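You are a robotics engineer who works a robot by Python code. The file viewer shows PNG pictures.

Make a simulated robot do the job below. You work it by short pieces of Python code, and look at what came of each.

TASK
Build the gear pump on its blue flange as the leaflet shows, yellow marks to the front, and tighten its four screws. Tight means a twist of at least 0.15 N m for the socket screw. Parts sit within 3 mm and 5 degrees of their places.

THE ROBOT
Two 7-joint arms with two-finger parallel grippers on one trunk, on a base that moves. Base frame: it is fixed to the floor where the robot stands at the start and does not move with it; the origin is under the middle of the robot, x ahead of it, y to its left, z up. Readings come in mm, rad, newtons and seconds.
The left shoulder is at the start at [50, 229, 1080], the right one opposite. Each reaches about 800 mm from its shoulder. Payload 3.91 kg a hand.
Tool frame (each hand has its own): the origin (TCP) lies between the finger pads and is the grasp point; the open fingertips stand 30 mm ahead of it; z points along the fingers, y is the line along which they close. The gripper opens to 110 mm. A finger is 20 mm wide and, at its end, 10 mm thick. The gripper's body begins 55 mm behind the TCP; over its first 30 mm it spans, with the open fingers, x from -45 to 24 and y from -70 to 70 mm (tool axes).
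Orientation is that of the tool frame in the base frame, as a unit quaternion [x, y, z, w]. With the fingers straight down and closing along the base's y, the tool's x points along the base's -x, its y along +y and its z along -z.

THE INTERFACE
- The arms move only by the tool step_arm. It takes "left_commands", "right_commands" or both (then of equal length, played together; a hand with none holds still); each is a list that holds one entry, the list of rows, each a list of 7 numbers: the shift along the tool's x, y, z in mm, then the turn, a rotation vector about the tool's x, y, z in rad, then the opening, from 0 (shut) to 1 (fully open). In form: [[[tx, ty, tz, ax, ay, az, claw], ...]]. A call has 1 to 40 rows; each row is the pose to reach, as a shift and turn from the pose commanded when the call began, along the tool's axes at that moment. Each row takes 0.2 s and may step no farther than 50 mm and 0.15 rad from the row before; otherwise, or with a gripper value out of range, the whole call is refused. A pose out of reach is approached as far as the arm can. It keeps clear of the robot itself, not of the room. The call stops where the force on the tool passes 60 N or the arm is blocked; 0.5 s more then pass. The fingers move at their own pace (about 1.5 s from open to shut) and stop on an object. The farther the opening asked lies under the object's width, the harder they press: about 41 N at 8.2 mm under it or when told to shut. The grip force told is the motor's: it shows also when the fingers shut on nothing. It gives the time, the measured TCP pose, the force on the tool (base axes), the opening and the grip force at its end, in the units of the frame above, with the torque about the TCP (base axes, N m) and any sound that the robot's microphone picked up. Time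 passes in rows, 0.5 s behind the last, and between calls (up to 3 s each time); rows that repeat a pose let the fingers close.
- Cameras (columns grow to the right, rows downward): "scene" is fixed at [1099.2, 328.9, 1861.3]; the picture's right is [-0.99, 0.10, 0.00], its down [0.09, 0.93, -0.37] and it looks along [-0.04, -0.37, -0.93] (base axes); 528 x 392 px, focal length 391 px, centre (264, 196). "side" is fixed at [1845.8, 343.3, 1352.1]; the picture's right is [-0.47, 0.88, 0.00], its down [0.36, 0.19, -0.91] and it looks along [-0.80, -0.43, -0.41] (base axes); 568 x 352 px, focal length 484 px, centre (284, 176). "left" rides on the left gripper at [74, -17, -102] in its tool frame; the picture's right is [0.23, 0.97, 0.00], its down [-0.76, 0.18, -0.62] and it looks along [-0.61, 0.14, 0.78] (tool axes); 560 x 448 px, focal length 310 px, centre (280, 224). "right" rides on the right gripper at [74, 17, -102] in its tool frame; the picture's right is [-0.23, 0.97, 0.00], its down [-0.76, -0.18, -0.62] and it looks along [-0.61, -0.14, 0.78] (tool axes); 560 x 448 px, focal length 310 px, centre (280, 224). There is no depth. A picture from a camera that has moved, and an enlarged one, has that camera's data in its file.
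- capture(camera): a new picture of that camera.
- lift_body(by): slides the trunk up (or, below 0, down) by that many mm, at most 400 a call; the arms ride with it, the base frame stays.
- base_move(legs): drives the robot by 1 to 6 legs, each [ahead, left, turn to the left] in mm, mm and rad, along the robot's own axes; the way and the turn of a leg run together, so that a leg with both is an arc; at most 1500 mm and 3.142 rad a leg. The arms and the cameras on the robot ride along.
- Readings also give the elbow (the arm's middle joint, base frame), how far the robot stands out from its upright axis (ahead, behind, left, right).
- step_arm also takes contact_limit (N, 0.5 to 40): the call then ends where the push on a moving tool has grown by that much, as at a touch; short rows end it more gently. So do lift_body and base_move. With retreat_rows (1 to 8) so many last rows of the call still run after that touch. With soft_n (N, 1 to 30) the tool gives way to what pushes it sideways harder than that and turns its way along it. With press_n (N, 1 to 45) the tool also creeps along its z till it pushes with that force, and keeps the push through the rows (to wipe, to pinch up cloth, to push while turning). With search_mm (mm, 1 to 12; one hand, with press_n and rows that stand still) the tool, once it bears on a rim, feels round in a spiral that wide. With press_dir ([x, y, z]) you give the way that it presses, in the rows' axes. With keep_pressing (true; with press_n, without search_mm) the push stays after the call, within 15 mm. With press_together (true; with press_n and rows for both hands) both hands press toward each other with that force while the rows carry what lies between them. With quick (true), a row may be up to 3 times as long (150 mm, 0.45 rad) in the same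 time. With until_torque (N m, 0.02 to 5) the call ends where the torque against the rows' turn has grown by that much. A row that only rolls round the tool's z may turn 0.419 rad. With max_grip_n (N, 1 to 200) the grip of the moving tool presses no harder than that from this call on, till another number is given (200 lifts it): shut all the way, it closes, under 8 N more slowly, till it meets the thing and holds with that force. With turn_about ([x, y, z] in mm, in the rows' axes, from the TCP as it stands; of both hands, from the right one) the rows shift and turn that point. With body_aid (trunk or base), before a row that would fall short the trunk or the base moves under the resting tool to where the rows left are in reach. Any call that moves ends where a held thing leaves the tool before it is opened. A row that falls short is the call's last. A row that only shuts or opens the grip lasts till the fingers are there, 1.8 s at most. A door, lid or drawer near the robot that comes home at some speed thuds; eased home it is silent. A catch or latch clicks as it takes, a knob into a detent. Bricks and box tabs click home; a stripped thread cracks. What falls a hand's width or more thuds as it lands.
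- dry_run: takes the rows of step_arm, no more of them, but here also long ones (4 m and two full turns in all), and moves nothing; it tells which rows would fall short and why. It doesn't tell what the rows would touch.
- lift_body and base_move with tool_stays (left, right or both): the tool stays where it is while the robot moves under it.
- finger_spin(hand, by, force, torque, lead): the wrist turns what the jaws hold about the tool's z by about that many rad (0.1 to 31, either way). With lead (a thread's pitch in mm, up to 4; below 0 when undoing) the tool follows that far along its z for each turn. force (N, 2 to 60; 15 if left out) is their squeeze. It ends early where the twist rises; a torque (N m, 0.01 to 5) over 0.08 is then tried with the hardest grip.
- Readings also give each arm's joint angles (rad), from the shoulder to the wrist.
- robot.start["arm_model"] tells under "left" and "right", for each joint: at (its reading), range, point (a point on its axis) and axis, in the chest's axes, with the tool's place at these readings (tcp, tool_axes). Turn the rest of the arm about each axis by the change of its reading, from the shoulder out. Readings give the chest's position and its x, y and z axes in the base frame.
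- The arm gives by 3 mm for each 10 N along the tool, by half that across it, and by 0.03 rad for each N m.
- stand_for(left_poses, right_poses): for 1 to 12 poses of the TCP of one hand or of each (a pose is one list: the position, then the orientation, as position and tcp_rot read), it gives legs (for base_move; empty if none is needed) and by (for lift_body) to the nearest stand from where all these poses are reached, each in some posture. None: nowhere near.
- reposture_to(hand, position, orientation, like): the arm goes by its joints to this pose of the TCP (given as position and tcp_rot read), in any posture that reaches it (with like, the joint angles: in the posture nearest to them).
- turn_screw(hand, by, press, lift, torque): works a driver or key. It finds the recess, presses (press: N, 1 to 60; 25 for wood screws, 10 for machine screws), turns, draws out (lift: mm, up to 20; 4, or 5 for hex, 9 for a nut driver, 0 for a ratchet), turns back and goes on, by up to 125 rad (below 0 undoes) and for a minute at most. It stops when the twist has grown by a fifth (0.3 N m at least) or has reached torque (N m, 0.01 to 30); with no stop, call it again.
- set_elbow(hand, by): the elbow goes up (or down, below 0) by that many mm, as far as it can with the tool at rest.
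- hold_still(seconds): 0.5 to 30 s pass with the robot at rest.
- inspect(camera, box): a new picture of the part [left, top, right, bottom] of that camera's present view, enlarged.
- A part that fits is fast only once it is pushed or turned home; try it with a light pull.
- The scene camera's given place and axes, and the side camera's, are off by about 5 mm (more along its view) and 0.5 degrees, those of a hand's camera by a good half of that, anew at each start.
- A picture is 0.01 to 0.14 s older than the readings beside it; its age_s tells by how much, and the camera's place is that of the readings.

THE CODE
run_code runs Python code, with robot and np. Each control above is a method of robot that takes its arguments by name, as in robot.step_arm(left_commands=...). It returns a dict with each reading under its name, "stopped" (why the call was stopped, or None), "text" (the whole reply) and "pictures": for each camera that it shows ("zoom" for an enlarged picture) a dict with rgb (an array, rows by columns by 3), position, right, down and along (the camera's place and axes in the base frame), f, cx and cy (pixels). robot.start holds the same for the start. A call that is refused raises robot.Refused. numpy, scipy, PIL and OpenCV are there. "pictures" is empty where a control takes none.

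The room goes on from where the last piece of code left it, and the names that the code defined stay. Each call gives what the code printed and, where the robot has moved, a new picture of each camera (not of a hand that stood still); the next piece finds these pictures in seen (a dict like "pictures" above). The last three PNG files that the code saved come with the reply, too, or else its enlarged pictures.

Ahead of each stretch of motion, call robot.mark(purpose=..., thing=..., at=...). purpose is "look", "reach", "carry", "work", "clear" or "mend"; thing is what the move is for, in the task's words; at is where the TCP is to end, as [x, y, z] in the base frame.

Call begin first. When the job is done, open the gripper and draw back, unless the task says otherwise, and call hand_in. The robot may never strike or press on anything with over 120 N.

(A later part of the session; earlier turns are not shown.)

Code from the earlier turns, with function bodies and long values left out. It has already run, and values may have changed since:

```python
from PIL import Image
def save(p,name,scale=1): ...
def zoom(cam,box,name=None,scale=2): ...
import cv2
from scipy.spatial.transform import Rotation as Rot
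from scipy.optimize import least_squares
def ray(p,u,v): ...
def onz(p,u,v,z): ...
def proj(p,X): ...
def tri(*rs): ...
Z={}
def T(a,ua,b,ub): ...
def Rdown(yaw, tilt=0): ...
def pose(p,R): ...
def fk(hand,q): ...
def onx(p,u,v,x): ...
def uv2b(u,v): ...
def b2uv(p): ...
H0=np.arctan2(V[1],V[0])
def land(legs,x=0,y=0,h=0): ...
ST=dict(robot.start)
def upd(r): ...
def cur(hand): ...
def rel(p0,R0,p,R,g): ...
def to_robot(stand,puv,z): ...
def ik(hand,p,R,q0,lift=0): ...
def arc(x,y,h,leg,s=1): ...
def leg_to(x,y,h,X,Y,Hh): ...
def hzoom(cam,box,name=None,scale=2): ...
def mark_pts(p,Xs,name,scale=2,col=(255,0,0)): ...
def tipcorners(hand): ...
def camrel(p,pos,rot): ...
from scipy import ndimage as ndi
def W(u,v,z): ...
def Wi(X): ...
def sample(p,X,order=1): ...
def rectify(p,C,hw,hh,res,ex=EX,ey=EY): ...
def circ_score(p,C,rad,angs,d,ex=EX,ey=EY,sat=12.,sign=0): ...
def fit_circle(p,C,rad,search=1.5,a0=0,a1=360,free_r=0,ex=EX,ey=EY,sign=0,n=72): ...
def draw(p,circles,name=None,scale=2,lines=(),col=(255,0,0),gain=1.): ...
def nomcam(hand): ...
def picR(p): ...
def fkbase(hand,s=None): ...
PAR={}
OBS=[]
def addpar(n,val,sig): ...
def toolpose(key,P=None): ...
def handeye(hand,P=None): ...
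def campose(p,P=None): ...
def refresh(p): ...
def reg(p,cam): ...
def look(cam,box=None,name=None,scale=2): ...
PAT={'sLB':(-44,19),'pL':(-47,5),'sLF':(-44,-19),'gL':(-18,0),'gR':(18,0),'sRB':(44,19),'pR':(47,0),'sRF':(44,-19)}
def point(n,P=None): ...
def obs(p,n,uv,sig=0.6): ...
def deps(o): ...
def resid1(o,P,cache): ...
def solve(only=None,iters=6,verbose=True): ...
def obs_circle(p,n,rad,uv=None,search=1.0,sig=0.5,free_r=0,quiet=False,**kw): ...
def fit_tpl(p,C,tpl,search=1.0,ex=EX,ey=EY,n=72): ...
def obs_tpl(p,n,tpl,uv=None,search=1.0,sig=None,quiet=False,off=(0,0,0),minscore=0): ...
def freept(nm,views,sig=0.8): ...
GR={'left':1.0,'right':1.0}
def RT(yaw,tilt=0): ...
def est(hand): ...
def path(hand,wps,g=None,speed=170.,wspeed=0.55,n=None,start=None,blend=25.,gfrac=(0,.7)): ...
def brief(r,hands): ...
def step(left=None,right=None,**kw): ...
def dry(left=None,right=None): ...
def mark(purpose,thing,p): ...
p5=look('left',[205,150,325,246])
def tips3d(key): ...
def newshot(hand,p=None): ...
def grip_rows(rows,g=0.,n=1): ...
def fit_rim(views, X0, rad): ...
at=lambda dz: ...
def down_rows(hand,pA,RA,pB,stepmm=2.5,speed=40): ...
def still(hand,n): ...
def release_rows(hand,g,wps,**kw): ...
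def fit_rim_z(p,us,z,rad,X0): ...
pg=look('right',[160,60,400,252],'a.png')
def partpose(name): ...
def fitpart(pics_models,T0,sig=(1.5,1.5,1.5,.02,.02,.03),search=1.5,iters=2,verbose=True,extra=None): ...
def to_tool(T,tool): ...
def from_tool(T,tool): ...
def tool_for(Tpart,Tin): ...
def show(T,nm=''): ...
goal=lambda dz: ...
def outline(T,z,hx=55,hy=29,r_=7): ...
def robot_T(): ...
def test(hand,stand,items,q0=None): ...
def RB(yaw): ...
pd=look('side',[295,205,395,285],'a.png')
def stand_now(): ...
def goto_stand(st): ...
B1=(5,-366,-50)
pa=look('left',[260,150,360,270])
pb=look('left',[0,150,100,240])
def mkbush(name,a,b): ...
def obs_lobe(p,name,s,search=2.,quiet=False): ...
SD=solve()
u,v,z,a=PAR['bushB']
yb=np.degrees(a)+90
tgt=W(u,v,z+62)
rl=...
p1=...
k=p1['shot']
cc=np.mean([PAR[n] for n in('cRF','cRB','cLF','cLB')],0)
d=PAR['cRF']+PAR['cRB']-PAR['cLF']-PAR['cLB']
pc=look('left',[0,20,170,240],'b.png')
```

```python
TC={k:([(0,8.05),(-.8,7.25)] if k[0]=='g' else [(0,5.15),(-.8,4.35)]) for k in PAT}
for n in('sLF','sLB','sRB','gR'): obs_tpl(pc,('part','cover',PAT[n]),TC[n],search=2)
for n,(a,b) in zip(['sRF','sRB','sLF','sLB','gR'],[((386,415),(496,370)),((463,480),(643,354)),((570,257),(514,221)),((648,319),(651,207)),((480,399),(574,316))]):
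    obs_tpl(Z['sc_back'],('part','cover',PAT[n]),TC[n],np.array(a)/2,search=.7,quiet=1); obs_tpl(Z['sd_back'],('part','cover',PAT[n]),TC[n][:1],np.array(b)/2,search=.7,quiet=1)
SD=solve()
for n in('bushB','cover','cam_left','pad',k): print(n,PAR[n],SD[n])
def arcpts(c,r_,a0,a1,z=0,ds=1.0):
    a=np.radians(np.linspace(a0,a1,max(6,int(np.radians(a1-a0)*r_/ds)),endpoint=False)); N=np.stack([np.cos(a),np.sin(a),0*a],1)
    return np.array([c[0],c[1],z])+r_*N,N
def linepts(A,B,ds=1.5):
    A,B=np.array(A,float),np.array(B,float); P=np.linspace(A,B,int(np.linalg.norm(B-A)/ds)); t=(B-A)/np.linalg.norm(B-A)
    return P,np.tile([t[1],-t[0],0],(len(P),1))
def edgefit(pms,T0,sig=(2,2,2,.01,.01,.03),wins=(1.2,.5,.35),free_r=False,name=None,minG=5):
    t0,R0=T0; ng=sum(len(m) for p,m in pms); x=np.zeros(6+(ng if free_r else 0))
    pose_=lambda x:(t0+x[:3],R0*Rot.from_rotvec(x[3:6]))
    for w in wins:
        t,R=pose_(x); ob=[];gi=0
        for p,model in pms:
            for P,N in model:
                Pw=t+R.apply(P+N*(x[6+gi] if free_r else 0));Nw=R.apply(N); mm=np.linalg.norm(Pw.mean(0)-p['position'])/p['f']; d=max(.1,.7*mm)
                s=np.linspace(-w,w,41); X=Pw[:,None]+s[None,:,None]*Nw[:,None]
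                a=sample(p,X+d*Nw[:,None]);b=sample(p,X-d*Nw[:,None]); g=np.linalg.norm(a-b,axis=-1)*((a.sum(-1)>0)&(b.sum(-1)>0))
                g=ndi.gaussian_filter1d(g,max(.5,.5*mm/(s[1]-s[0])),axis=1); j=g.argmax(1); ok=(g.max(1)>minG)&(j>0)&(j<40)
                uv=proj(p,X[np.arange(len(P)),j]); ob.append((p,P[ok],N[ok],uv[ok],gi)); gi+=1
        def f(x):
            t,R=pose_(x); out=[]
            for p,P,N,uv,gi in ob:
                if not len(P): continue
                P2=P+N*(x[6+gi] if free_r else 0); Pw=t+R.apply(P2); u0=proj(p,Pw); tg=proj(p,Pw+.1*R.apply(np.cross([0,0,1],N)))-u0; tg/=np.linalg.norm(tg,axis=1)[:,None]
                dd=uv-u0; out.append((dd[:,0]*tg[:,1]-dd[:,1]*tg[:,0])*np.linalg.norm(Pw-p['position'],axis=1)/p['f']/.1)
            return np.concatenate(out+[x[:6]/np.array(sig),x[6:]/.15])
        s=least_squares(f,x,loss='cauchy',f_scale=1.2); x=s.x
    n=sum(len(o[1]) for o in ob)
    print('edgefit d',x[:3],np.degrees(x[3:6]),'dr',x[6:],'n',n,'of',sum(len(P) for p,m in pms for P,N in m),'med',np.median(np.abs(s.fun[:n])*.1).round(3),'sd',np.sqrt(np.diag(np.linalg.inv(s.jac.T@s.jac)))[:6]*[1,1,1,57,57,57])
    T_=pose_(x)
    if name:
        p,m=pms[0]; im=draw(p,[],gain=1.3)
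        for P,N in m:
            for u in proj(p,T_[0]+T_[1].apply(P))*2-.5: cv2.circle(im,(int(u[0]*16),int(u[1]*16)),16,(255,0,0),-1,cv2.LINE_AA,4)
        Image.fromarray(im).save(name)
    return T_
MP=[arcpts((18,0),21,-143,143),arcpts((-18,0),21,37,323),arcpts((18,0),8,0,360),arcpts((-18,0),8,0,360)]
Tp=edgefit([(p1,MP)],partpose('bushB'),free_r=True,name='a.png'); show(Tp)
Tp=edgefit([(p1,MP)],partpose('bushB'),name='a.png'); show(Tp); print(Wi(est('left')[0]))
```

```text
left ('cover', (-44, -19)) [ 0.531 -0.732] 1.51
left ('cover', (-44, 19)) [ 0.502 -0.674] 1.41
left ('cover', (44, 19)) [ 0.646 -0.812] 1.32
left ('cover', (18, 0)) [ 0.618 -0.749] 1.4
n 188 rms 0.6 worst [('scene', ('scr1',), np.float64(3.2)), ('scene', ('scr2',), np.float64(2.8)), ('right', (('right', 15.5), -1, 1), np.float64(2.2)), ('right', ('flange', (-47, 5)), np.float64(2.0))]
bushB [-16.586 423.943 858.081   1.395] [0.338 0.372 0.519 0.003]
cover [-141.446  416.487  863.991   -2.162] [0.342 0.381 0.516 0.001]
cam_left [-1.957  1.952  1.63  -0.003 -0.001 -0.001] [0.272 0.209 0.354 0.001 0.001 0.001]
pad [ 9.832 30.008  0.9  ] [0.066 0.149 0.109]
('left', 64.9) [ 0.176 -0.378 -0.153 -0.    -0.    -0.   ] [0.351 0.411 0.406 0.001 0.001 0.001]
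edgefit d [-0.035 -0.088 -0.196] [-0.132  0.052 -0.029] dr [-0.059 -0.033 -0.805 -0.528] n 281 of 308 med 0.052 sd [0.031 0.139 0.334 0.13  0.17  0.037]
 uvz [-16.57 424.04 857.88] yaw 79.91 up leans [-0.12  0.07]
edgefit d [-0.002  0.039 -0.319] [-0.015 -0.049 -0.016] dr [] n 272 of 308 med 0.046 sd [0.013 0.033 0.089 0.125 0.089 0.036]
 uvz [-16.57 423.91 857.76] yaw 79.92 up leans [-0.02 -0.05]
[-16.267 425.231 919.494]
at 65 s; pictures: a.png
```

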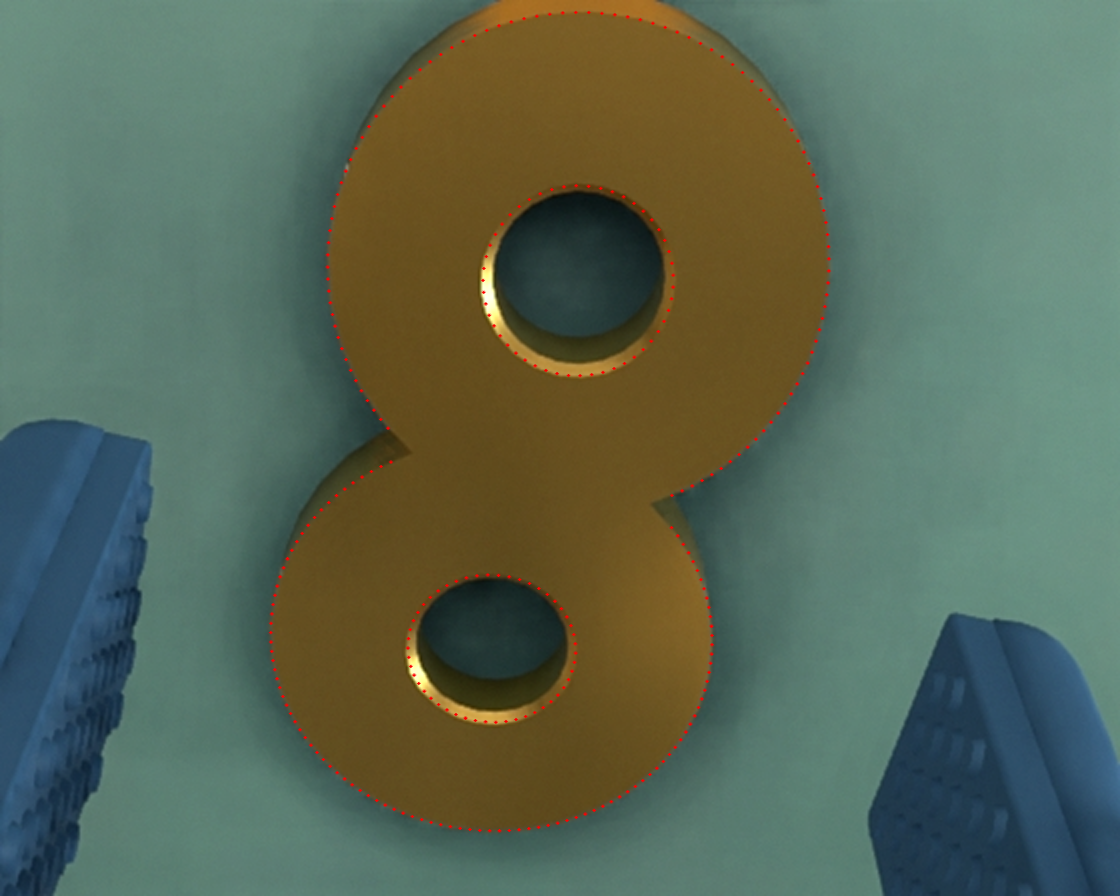

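```python
MP=[arcpts((18,0),20.97,-143,143),arcpts((-18,0),20.97,37,323),arcpts((18,0),7.2,0,360,-1.),arcpts((-18,0),7.2,0,360,-1.)]
Tp=edgefit([(p1,MP)],partpose('bushB'),sig=(2,2,2,.002,.002,.03)); show(Tp)
tgt=Tp[0]+[0,0,30-4.6]; Rg=RT(169.92)
rl=path('left',[(tgt,Rg)],g=50/110,speed=55)
mark('reach','first bush plate',tgt); r=step(left=rl)
p1=look('left',[165,70,385,246])
Tp2=edgefit([(p1,MP)],Tp,sig=(2,2,2,.003,.003,.03),wins=(2,.6,.35),name='a.png'); Tin=to_tool(Tp2,est('left')); print(Tin[0],np.degrees((Tin[1]*Rot.from_euler('x',np.pi)).as_rotvec()))
```

```text
edgefit d [-0.023 -0.032 -0.152] [-0.027 -0.061 -0.03 ] dr [] n 296 of 298 med 0.036 sd [0.012 0.03  0.076 0.086 0.073 0.031]
 uvz [-16.57 423.98 857.93] yaw 79.91 up leans [-0.04 -0.06]
t 66.6 stopped: None
left uvz [-16.09 422.43 884.26] yaw 169.64 lean [0.03 0.04] w 50.6 grip 0.1 F [-0.3 -0.9 -1.2] T [-0.01, 0.0, -0.03] q [1.337, 0.97, -1.031, 0.646, -1.927, 1.667, 0.291]
  >> left joints allow a turn about the tool's z of: [3.316, -2.618]
edgefit d [-0.414  0.192  0.21 ] [-0.026 -0.03  -0.035] dr [] n 295 of 298 med 0.038 sd [0.012 0.03  0.063 0.092 0.065 0.032]
[ 1.44  -0.119 26.095] [-0.002  0.022 -0.179]
at 67 s; pictures: scene, left, side, a.png
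```

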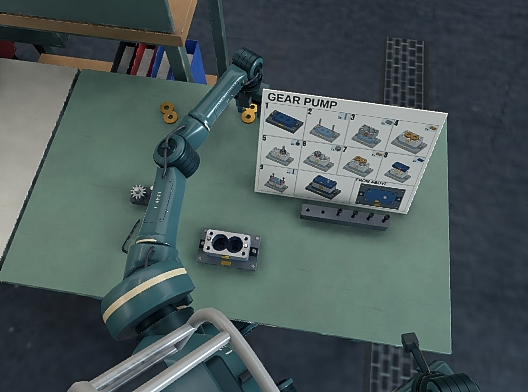

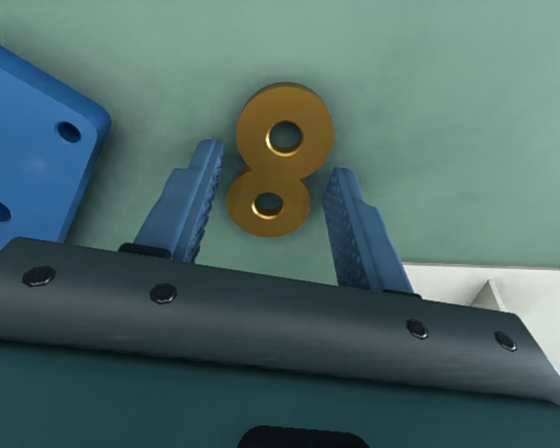

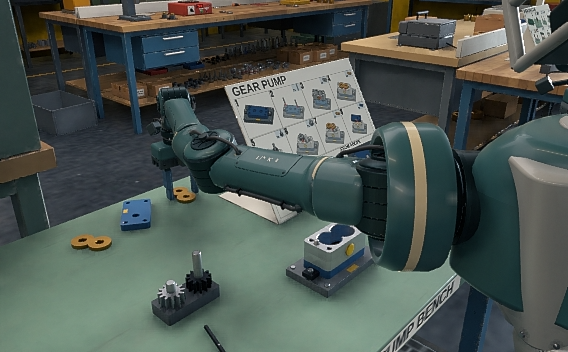

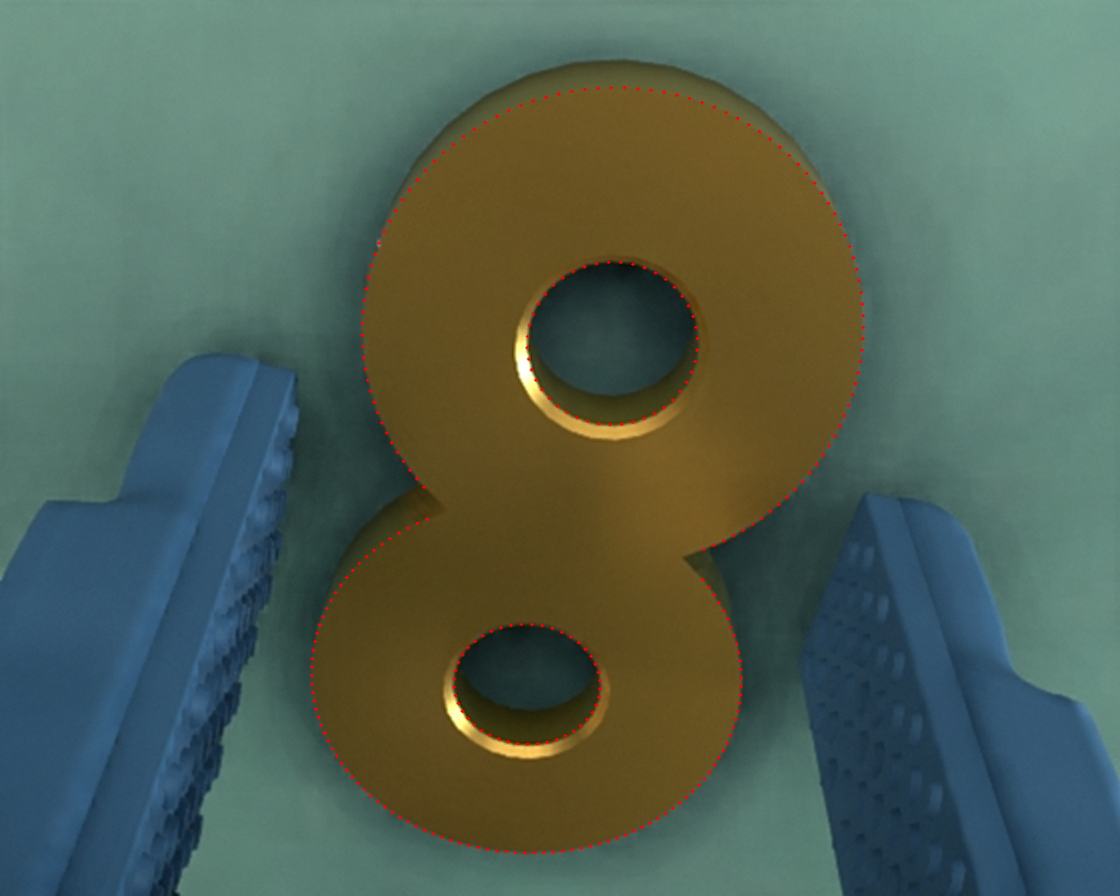

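```python
g=GR['left']
rows=[[1.3,-.1,.7,0,0,0,g],[1.3,-.1,.7,0,0,0,g],[1.3,-.1,.7,0,0,0,0.]]
mark('reach','first bush plate',tgt); r=step(left=rows)
p1=look('left',[165,70,385,246])
Tp2=edgefit([(p1,MP)],Tp,sig=(2,2,2,.02,.02,.03),wins=(2,.6,.35),name='a.png'); Tin=to_tool(Tp2,est('left')); print(Tin[0],np.degrees((Tin[1]*Rot.from_euler('x',np.pi)).as_rotvec()))
```

```text
t 68.2 stopped: None
left uvz [-16.67 424.54 882.62] yaw 170.10 lean [0.05 0.07] w 37.8 grip 40.8 F [-1.   0.2  0.7] T [0.0, 0.0, -0.02] q [1.34, 0.962, -1.033, 0.627, -1.93, 1.662, 0.288]
  >> left_mean force: [-0.14, 0.14, -0.05]
  >> right_mean force: [-0.15, 0.09, -0.01]
  >> left joints allow a turn about the tool's z of: [3.316, -2.793]
edgefit d [-0.13  -0.65  -0.319] [ 0.054 -0.086  0.255] dr [] n 278 of 298 med 0.036 sd [0.013 0.032 0.067 0.111 0.068 0.035]
[ 0.174 -0.095 24.956] [ 0.066  0.052 -0.024]
at 68 s; pictures: scene, left, side, a.png
```

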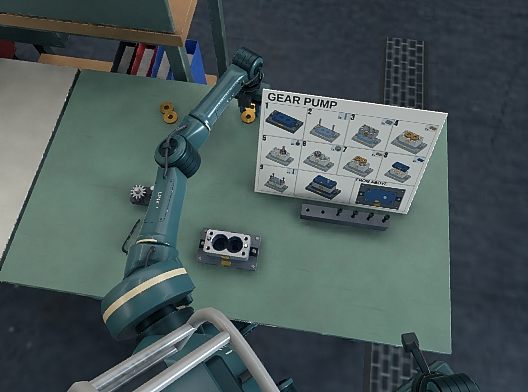

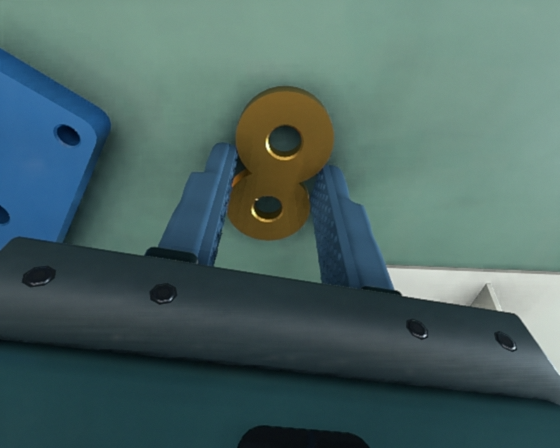

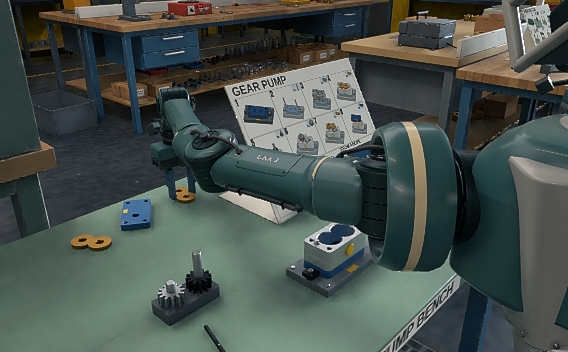

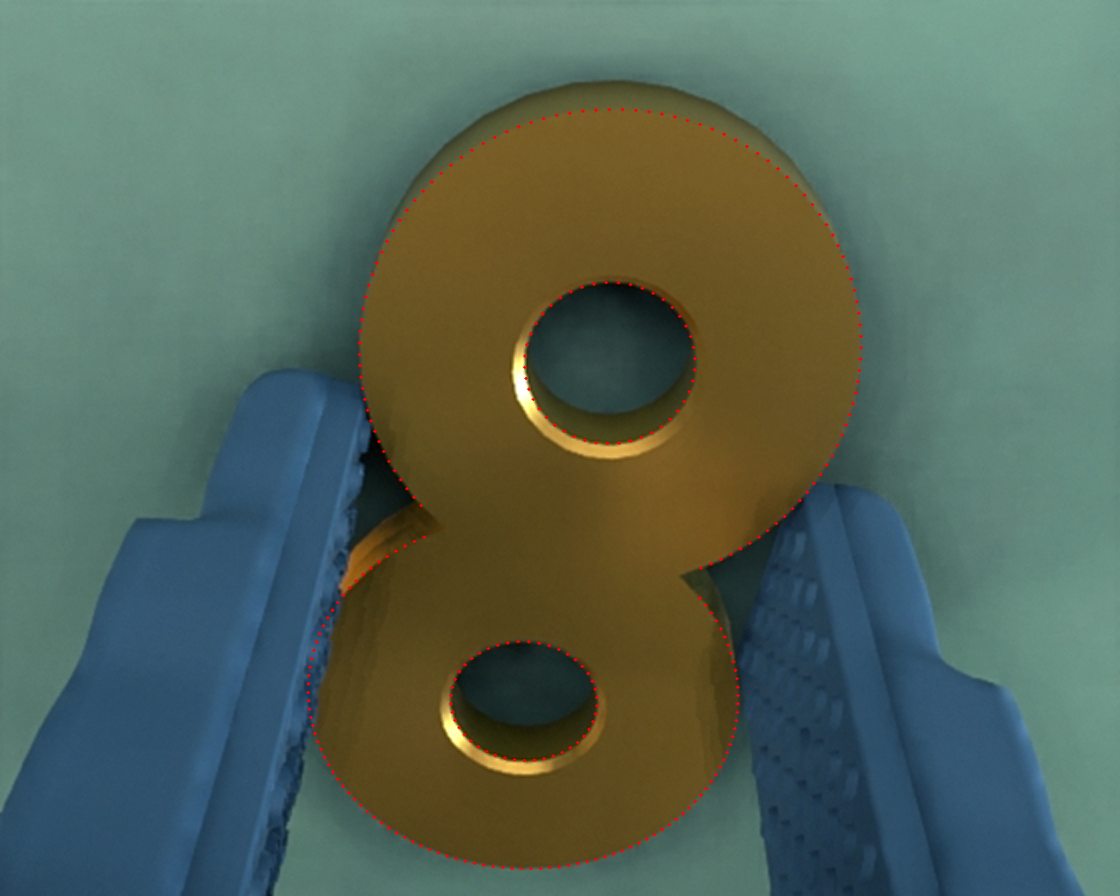

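```python
tp,tR=est('left'); tgt=W(-95,140,990)
rl=path('left',[(tp+[0,0,45],tR),(W(-95,410,960),tR),(W(-115,300,985),RT(155)),(tgt,RT(125))],speed=130,blend=35)
if dry(left=rl):
    mark('carry','first bush plate',tgt); r=step(left=rl)
    if r['stopped'] is None and r['left_gripper_width']>35:
        x,y,h=stand_now(); B2=(-165,-368,-49); leg=leg_to(x,y,h,*uv2b(*B2[:2]),H0+np.radians(B2[2])); print(leg)
        r=upd(robot.base_move(legs=[leg],tool_stays='left')); x,y,h=stand_now(); brief(r,['left']); print('stand',b2uv([x,y]),np.degrees(h-H0))
```

```text
dry: every row is in reach
t 72.2 stopped: None
left uvz [-96.66 139.48 990.21] yaw 124.62 lean [-0.21  0.  ] w 37.6 grip 40.7 F [ 0.5  0.2 -1.1] T [-0.02, -0.01, 0.01] q [1.271, 1.871, -0.972, 2.189, -1.316, 1.773, 0.253]
  >> left joints allow a turn about the tool's z of: [3.142, -2.793]
[-126.01532491345495, 106.39802804649099, -0.006949245204150412]
t 76.3 stopped: None
left uvz [-99.5  138.26 990.08] yaw 124.93 lean [0.13 0.02] w 37.6 grip 40.4 F [ 0.2  0.9 -1.9] T [0.03, -0.01, 0.06] q [1.3, 1.232, -0.942, 2.004, -1.494, 1.943, 0.653]
stand [-166.749 -368.488] -48.993881896759014
at 76 s; pictures: scene, right, left, side
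```

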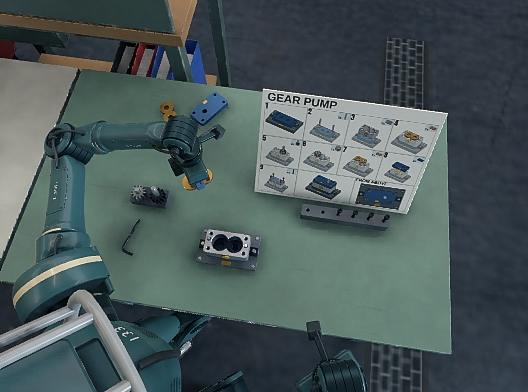

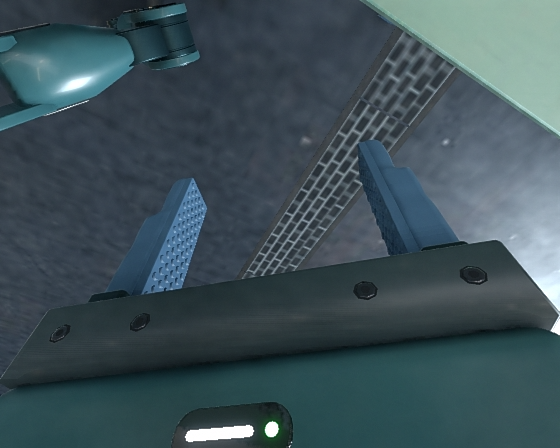

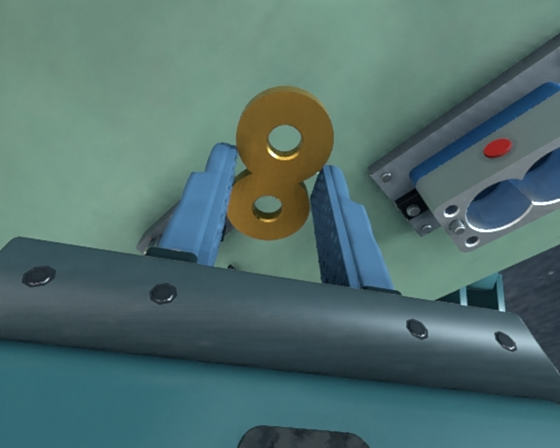

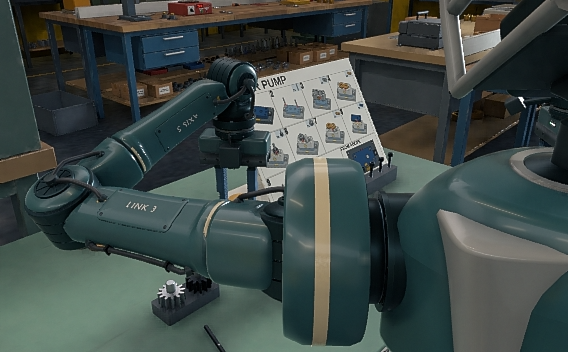

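```python
p1=look('left',[165,70,385,246])
Tp2=edgefit([(p1,MP)],from_tool(Tin,est('left')),sig=(1,1,1,.02,.02,.03),wins=(1,.5,.35)); Tin=to_tool(Tp2,est('left')); print(Tin[0],np.degrees((Tin[1]*Rot.from_euler('x',np.pi)).as_rotvec()))
pt,pR_=partpose('pump')
pH,RH=tool_for((pt+[0,0,8+10],pR_),Tin); print(Wi(pH))
rl=path('left',[(pH+[0,0,14],RH),(pH,RH)],speed=110,blend=14)
if dry(left=rl):
    mark('carry','first bush plate',pH); r=step(left=rl)
    p1=look('left',[150,30,410,262],'a.png')
```

```text
edgefit d [ 0.04   0.007 -0.199] [ 0.03   0.235 -0.107] dr [] n 264 of 298 med 0.038 sd [0.027 0.022 0.068 0.107 0.071 0.037]
[ 0.134 -0.103 25.155] [ 0.096 -0.184  0.083]
[ -1.305  -2.29  960.707]
dry: every row is in reach
t 78.7 stopped: None
left uvz [  0.38  -2.59 960.27] yaw 90.30 lean [ 0.03 -0.05] w 37.6 grip 39.9 F [ 0.2 -0.7 -1.6] T [-0.02, 0.01, 0.02] q [1.51, 0.831, -1.293, 2.14, -1.478, 1.787, 0.604]
  >> left joints allow a turn about the tool's z of: [3.491, -2.443]
at 79 s; pictures: scene, left, side, a.png
```

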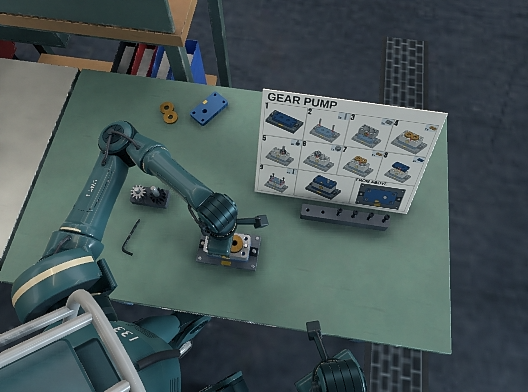

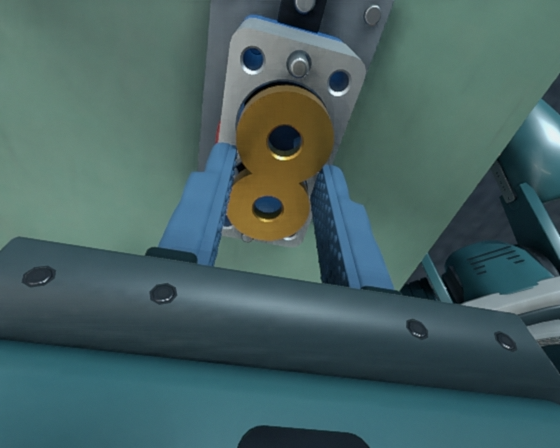

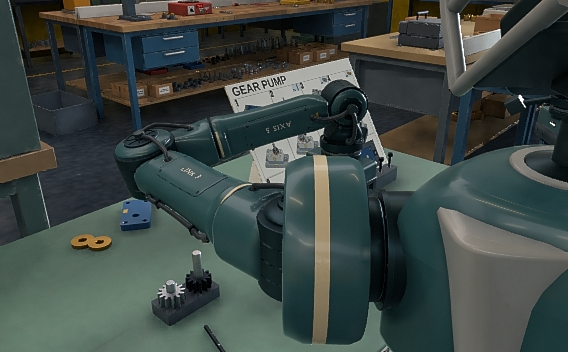

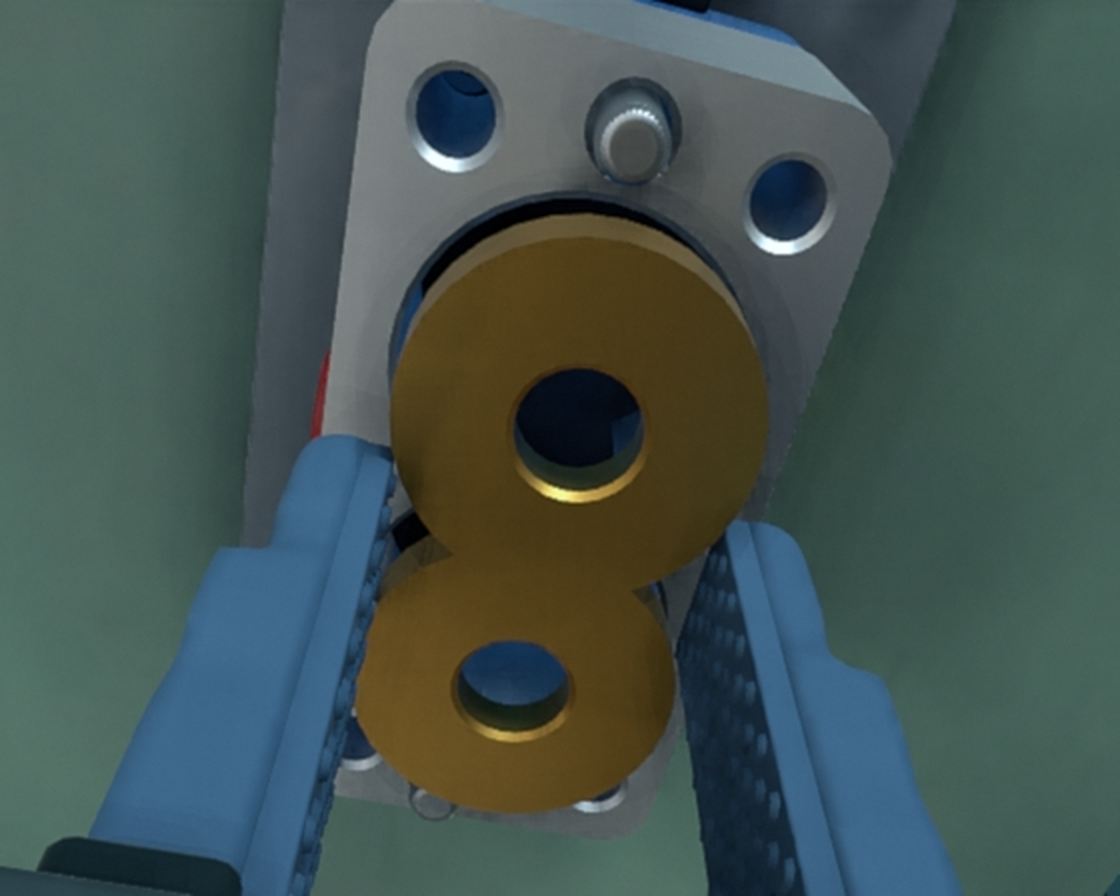

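```python
m=[arcpts(PAT['sLF'],5.35,0,360,ds=.5),arcpts(PAT['sLF'],4.35,0,360,-1,ds=.5),arcpts(PAT['sLB'],5.35,0,360,ds=.5),arcpts(PAT['sLB'],4.35,0,360,-1,ds=.5),arcpts(PAT['pL'],5.3,0,360,ds=.5),arcpts(PAT['pL'],4.3,0,360,-1,ds=.5),arcpts(PAT['gL'],22.35,40,320),arcpts(PAT['gL'],21.35,40,320,-1),linepts((-47,-29,0),(10,-29,0)),linepts((10,29,0),(-47,29,0)),linepts((-55,22,0),(-55,-22,0))]
T_=edgefit([(pg,m)],partpose('body'),wins=(.4,.3,.25),free_r=True); show(T_)
```

```text
edgefit d [ 0.113  0.325 -0.049] [0.143 0.063 0.115] dr [ 0.007  0.001  0.023  0.007  0.02   0.009 -0.006 -0.021  0.033  0.028 -0.003] n 664 of 680 med 0.022 sd [0.012 0.017 0.052 0.073 0.064 0.019]
 uvz [211.15  25.7  886.47] yaw 119.35 up leans [0.09 0.12]
at 79 s; pictures: none, as the robot has not moved
```

```python
def hole_m(l,r_=5.35): return [arcpts(l,r_,0,360,ds=.5),arcpts(l,r_-1,0,360,-1,ds=.5)]
MBR=hole_m(PAT['sRB'])+hole_m(PAT['sRF'])+[arcpts(PAT['pR'],5.3,-90,90,ds=.5),arcpts(PAT['gR'],22.35,-50,50),linepts((15,-29,0),(47,-29,0)),linepts((47,29,0),(15,29,0)),linepts((55,-22,0),(55,22,0)),linepts((-55,22,0),(-55,-22,0))]
def align(p,Tin,Mheld,Mbase,names=('a.png','b.png'),sigh=(1,1,1,.02,.02,.03)):
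    tool=est(p['cam'])
    Th=edgefit([(p,Mheld)],from_tool(Tin,tool),sig=sigh,wins=(1,.5,.35),name=names[0])
    Tb=edgefit([(p,Mbase)],partpose('pump'),sig=(2,2,2,.002,.002,.004),wins=(1.6,.45,.3),name=names[1])
    d=to_tool(Th,Tb); print('held in body frame',d[0],np.degrees(d[1].as_rotvec())); show(Tb,'body')
    return to_tool(Th,tool),Tb
Tin,Tb=align(p1,Tin,MP,MBR,names=(None,'b.png'))
```

```text
edgefit d [ 0.033  0.007 -0.003] [-0.066 -0.071  0.034] dr [] n 272 of 298 med 0.049 sd [0.037 0.013 0.077 0.125 0.079 0.039]
edgefit d [-0.252 -0.136  0.283] [-0.012 -0.022  0.004] dr [] n 384 of 414 med 0.039 sd [0.015 0.02  0.045 0.088 0.04  0.029]
held in body frame [ 1.376 -0.577 17.241] [-0.073  0.112  0.265]
body uvz [ -0.88  -2.03 917.84] yaw 0.01 up leans [-0.02  0.01]
at 79 s; pictures: b.png
```

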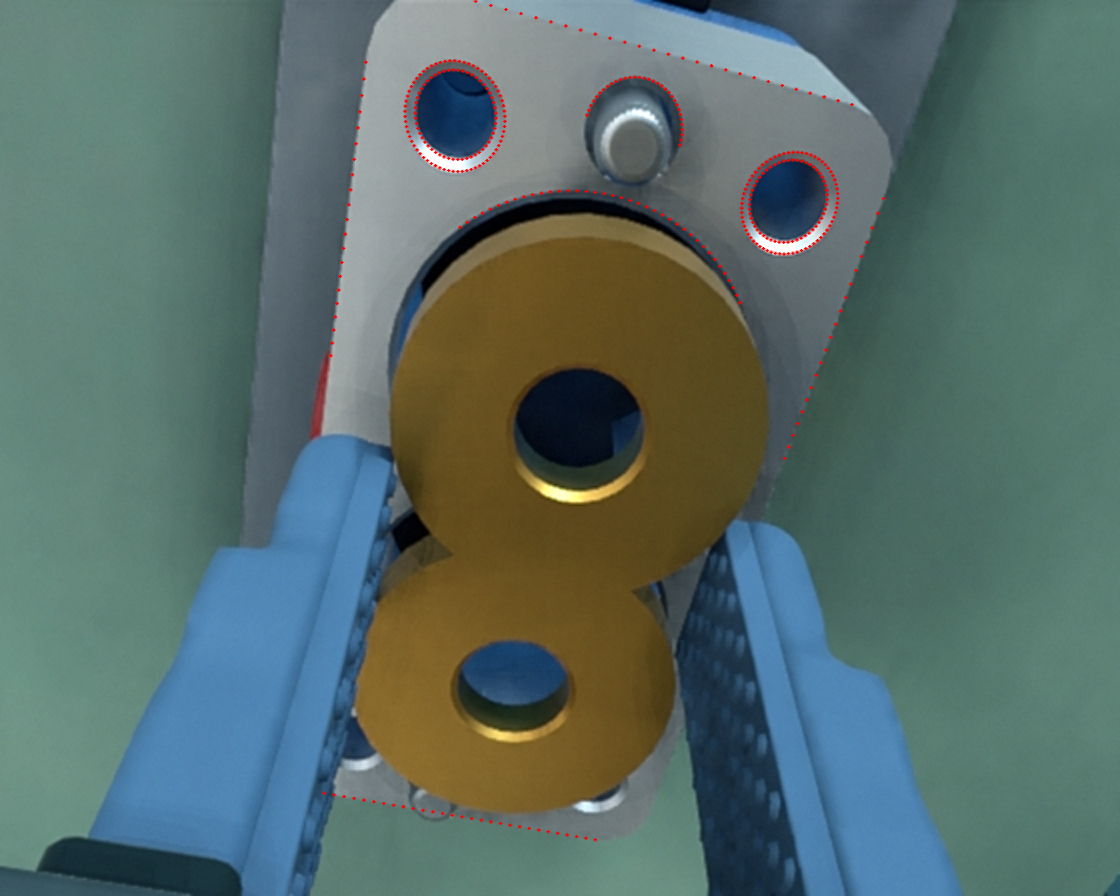

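```python
pA,RA=tool_for((Tb[0]+[0,0,8+2.5],Tb[1]),Tin); pB=pA-[0,0,2.5+3.2]
rl=down_rows('left',pA,RA,pB,stepmm=1.5,speed=25)
mark('carry','first bush plate',pB); r=step(left=rl,contact_limit=7)
p1=look('left',[150,30,410,262],'a.png')
Tin,Tb=align(p1,Tin,MP,MBR,names=(None,None))
```

```text
t 80.7 stopped: None
left uvz [ -0.77  -2.17 947.84] yaw 89.87 lean [ 0.4 -0. ] w 37.6 grip 40.2 F [-0.2  0.4 -1.6] T [-0.04, -0.01, 0.01] q [1.484, 0.845, -1.306, 2.159, -1.513, 1.763, 0.593]
  >> left joints allow a turn about the tool's z of: [3.491, -2.443]
edgefit d [-0.116  0.009  0.216] [-0.047 -0.136  0.09 ] dr [] n 264 of 298 med 0.056 sd [0.04  0.013 0.083 0.126 0.085 0.04 ]
edgefit d [-0.621 -0.322  0.152] [-0.019 -0.025  0.062] dr [] n 401 of 414 med 0.035 sd [0.013 0.019 0.038 0.081 0.034 0.027]
held in body frame [-0.058 -0.407  5.18 ] [-0.006 -0.419 -0.128]
body uvz [ -0.57  -1.76 917.7 ] yaw 0.06 up leans [-0.03  0.02]
at 81 s; pictures: scene, left, side, a.png
```

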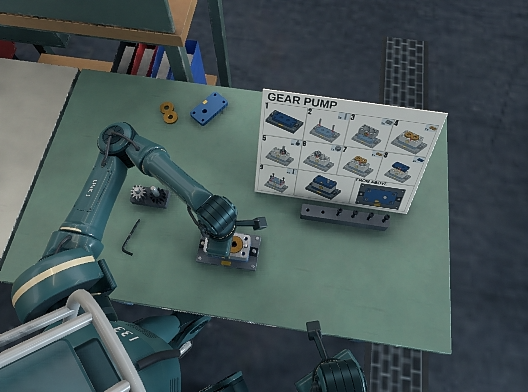

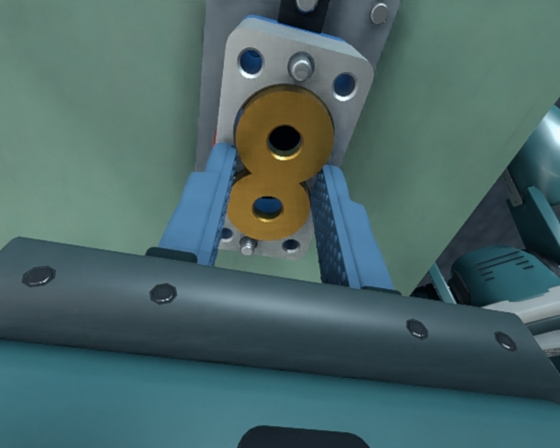

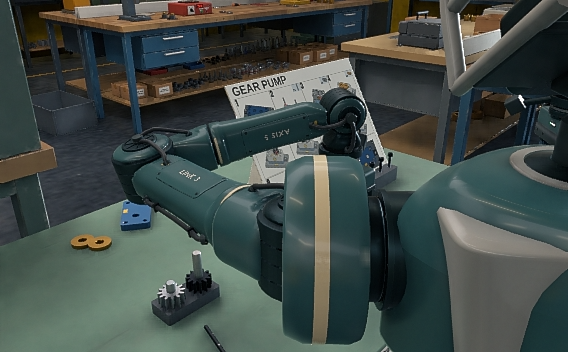

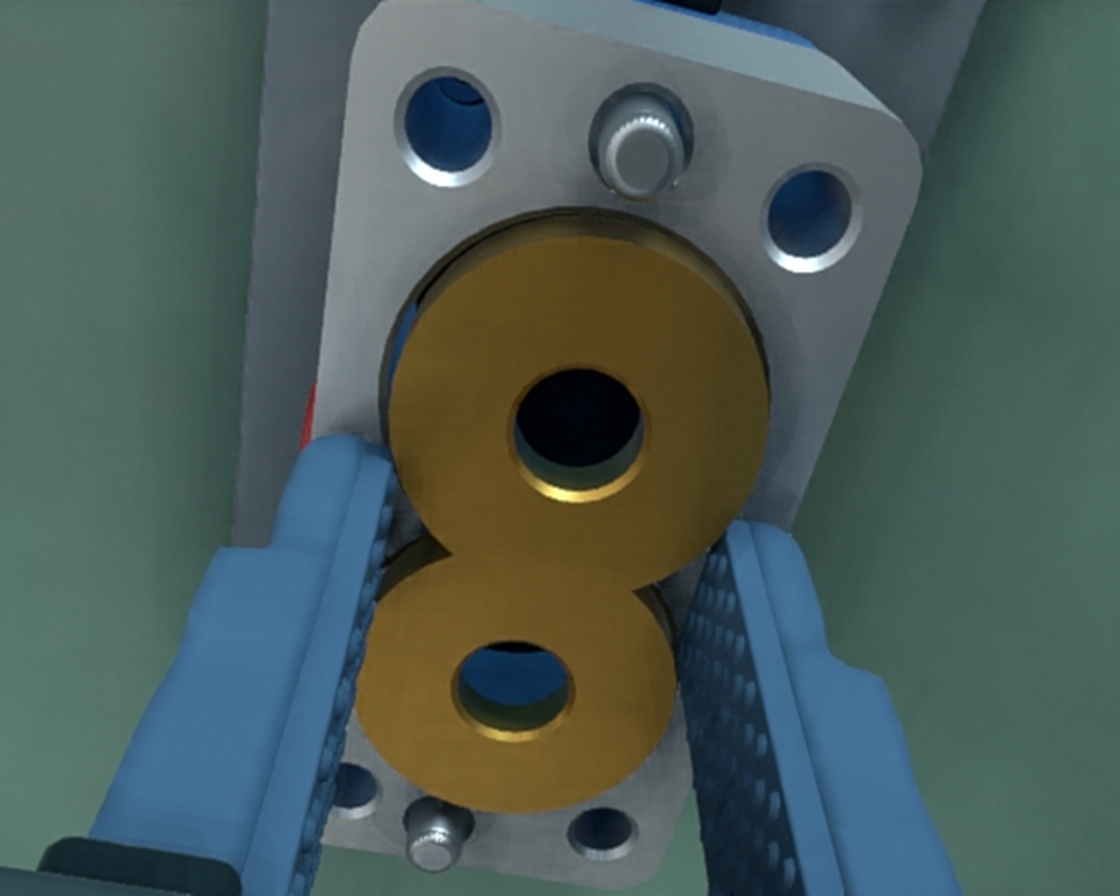

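```python
mark('carry','first bush plate',est('left')[0]); r=step(left=[[0,0,0,0,0,0,47/110]])
p1=look('left',[150,30,410,262],'a.png'); ps=look('scene',[190,210,270,275],'b.png')
```

```text
t 81.3 stopped: None
left uvz [ -2.33  -1.97 948.01] yaw 89.82 lean [ 0.36 -0.02] w 46.8 grip 0.0 F [0.3 1.6 0.8] T [-0.03, -0.01, 0.0] q [1.482, 0.846, -1.306, 2.162, -1.513, 1.763, 0.593]
  >> left_mean force: [-0.15, -0.1, -0.53]
  >> right_mean force: [-0.01, 0.2, -0.04]
  >> left joints allow a turn about the tool's z of: [3.491, -2.443]
at 81 s; pictures: scene, left, side, a.png, b.png
```

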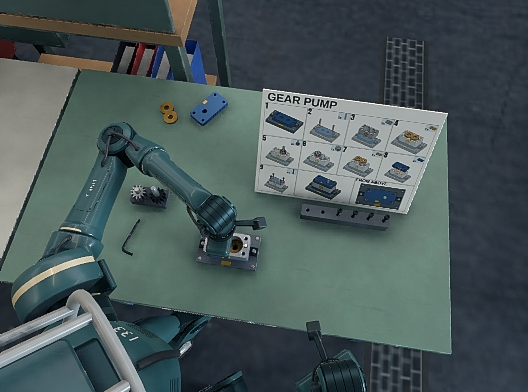

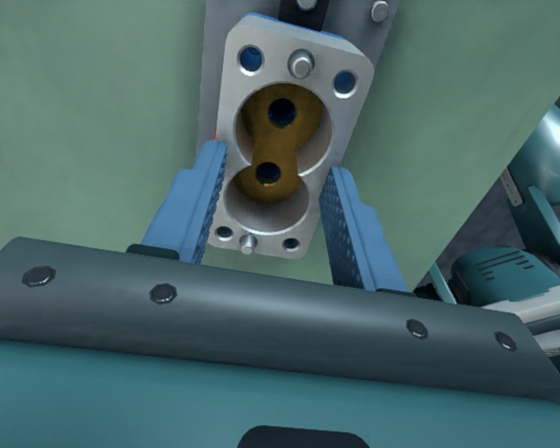

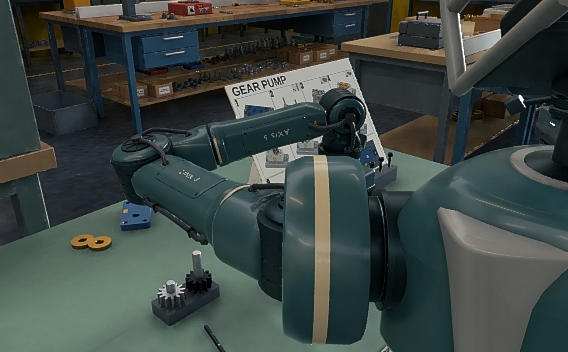

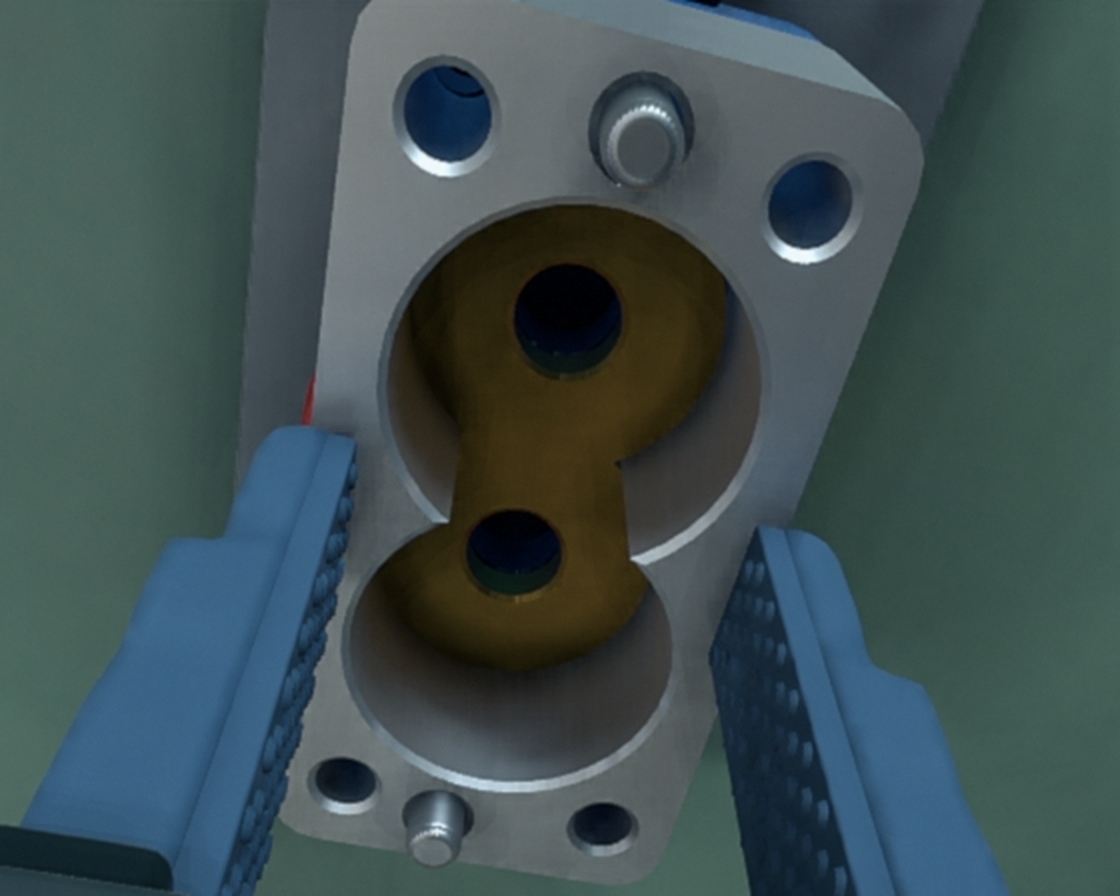

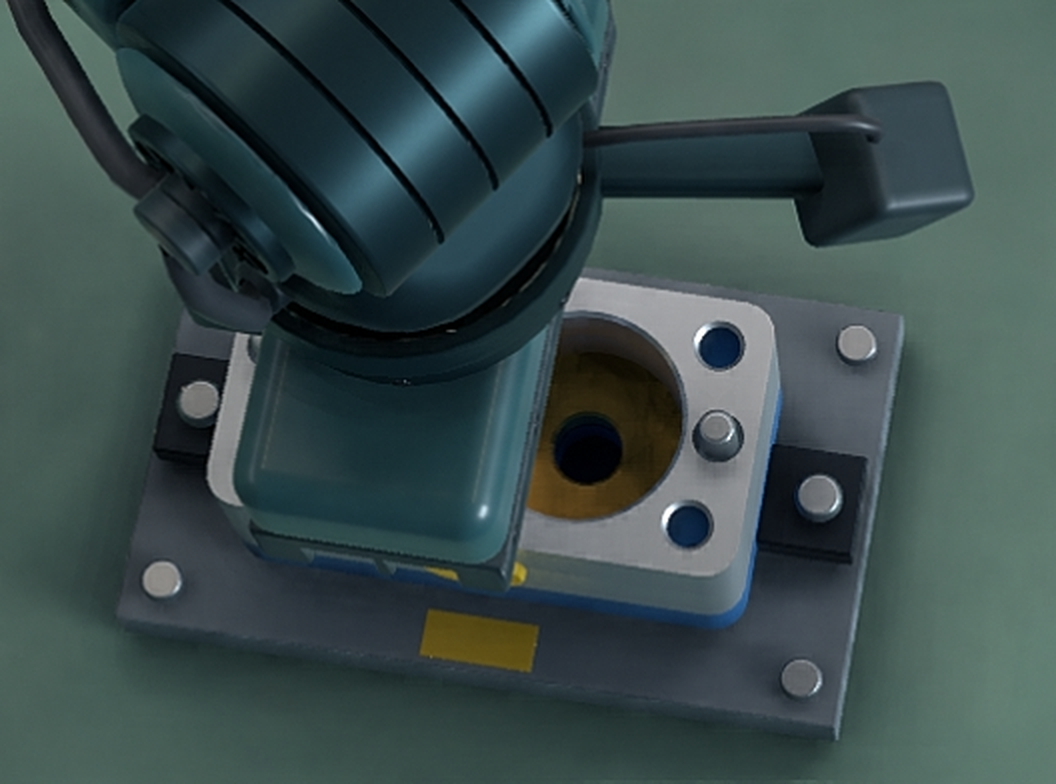

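```python
for nm in('sLB','sLF','sRB','sRF'): obs_tpl(p1,('part','pump',PAT[nm]),[(0,5.35),(-1,4.35)],search=2,quiet=1)
SD=solve(); print(PAR['pump'],PAR['cam_left'])
pt,pR_=partpose('pump')
T_=edgefit([(p1,[arcpts((18,0),7.2,0,360,-1.,.5),arcpts((-18,0),7.2,0,360,-1.,.5),arcpts((-18,0),20.97,130,230)])],(pt-[0,0,28.3],pR_),sig=(.5,.5,3,.02,.02,.01),wins=(1.,.5,.35),minG=3); show(T_,'lower plate top')
pg1=look('scene',[118,172,182,220]); pg2=look('side',[140,240,235,335])
def gear_pts(phase,rt=20.9,rr_=14.2):
    # rough outline of a 12-tooth gear
    prof=[(rr_,1.75),(16.,2.15),(17.5,2.2),(19.,1.7),(rt,0.75)]
    out=[]
    for k in range(12):
        a=phase+k*np.pi/6; e=np.array([np.cos(a),np.sin(a),0]); t=np.array([-e[1],e[0],0])
        for r_,w in prof: out+= [r_*e+w*t,r_*e-w*t]
    return np.array(out)
ims=[]
for z in(887.5,889.5,891.5):
    row=[rectify(p,W(*PAR['idl'][:2],z),24,24,.16) for p in(pg1,pg2,p5)]
    for im in row: c=im.shape[0]//2; cv2.circle(im,(c,c),int(21/.16),(255,0,0),1); cv2.circle(im,(c,c),int(14/.16),(255,0,0),1)
    ims.append(np.hstack(row))
Image.fromarray(np.vstack(ims)).save('a.png'); print(PAR['idl'],PAR['drv'])
```

```text
n 192 rms 0.6 worst [('scene', ('scr1',), np.float64(3.2)), ('scene', ('scr2',), np.float64(2.8)), ('right', (('right', 15.5), -1, 1), np.float64(2.2)), ('right', ('flange', (-47, 5)), np.float64(2.0))]
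[ -1.081  -2.125 917.485   0.   ] [-2.02   2.001  1.723 -0.003 -0.001 -0.001]
edgefit d [-0.112 -0.401  0.458] [ 0.374 -0.444  0.055] dr [] n 192 of 216 med 0.037 sd [0.095 0.016 0.241 0.286 0.187 0.044]
lower plate top uvz [ -1.07  -1.71 889.64] yaw 0.07 up leans [-0.44 -0.37]
[-267.36   108.172  905.655] [-215.443  108.152  933.825]
at 81 s; pictures: a.png
```

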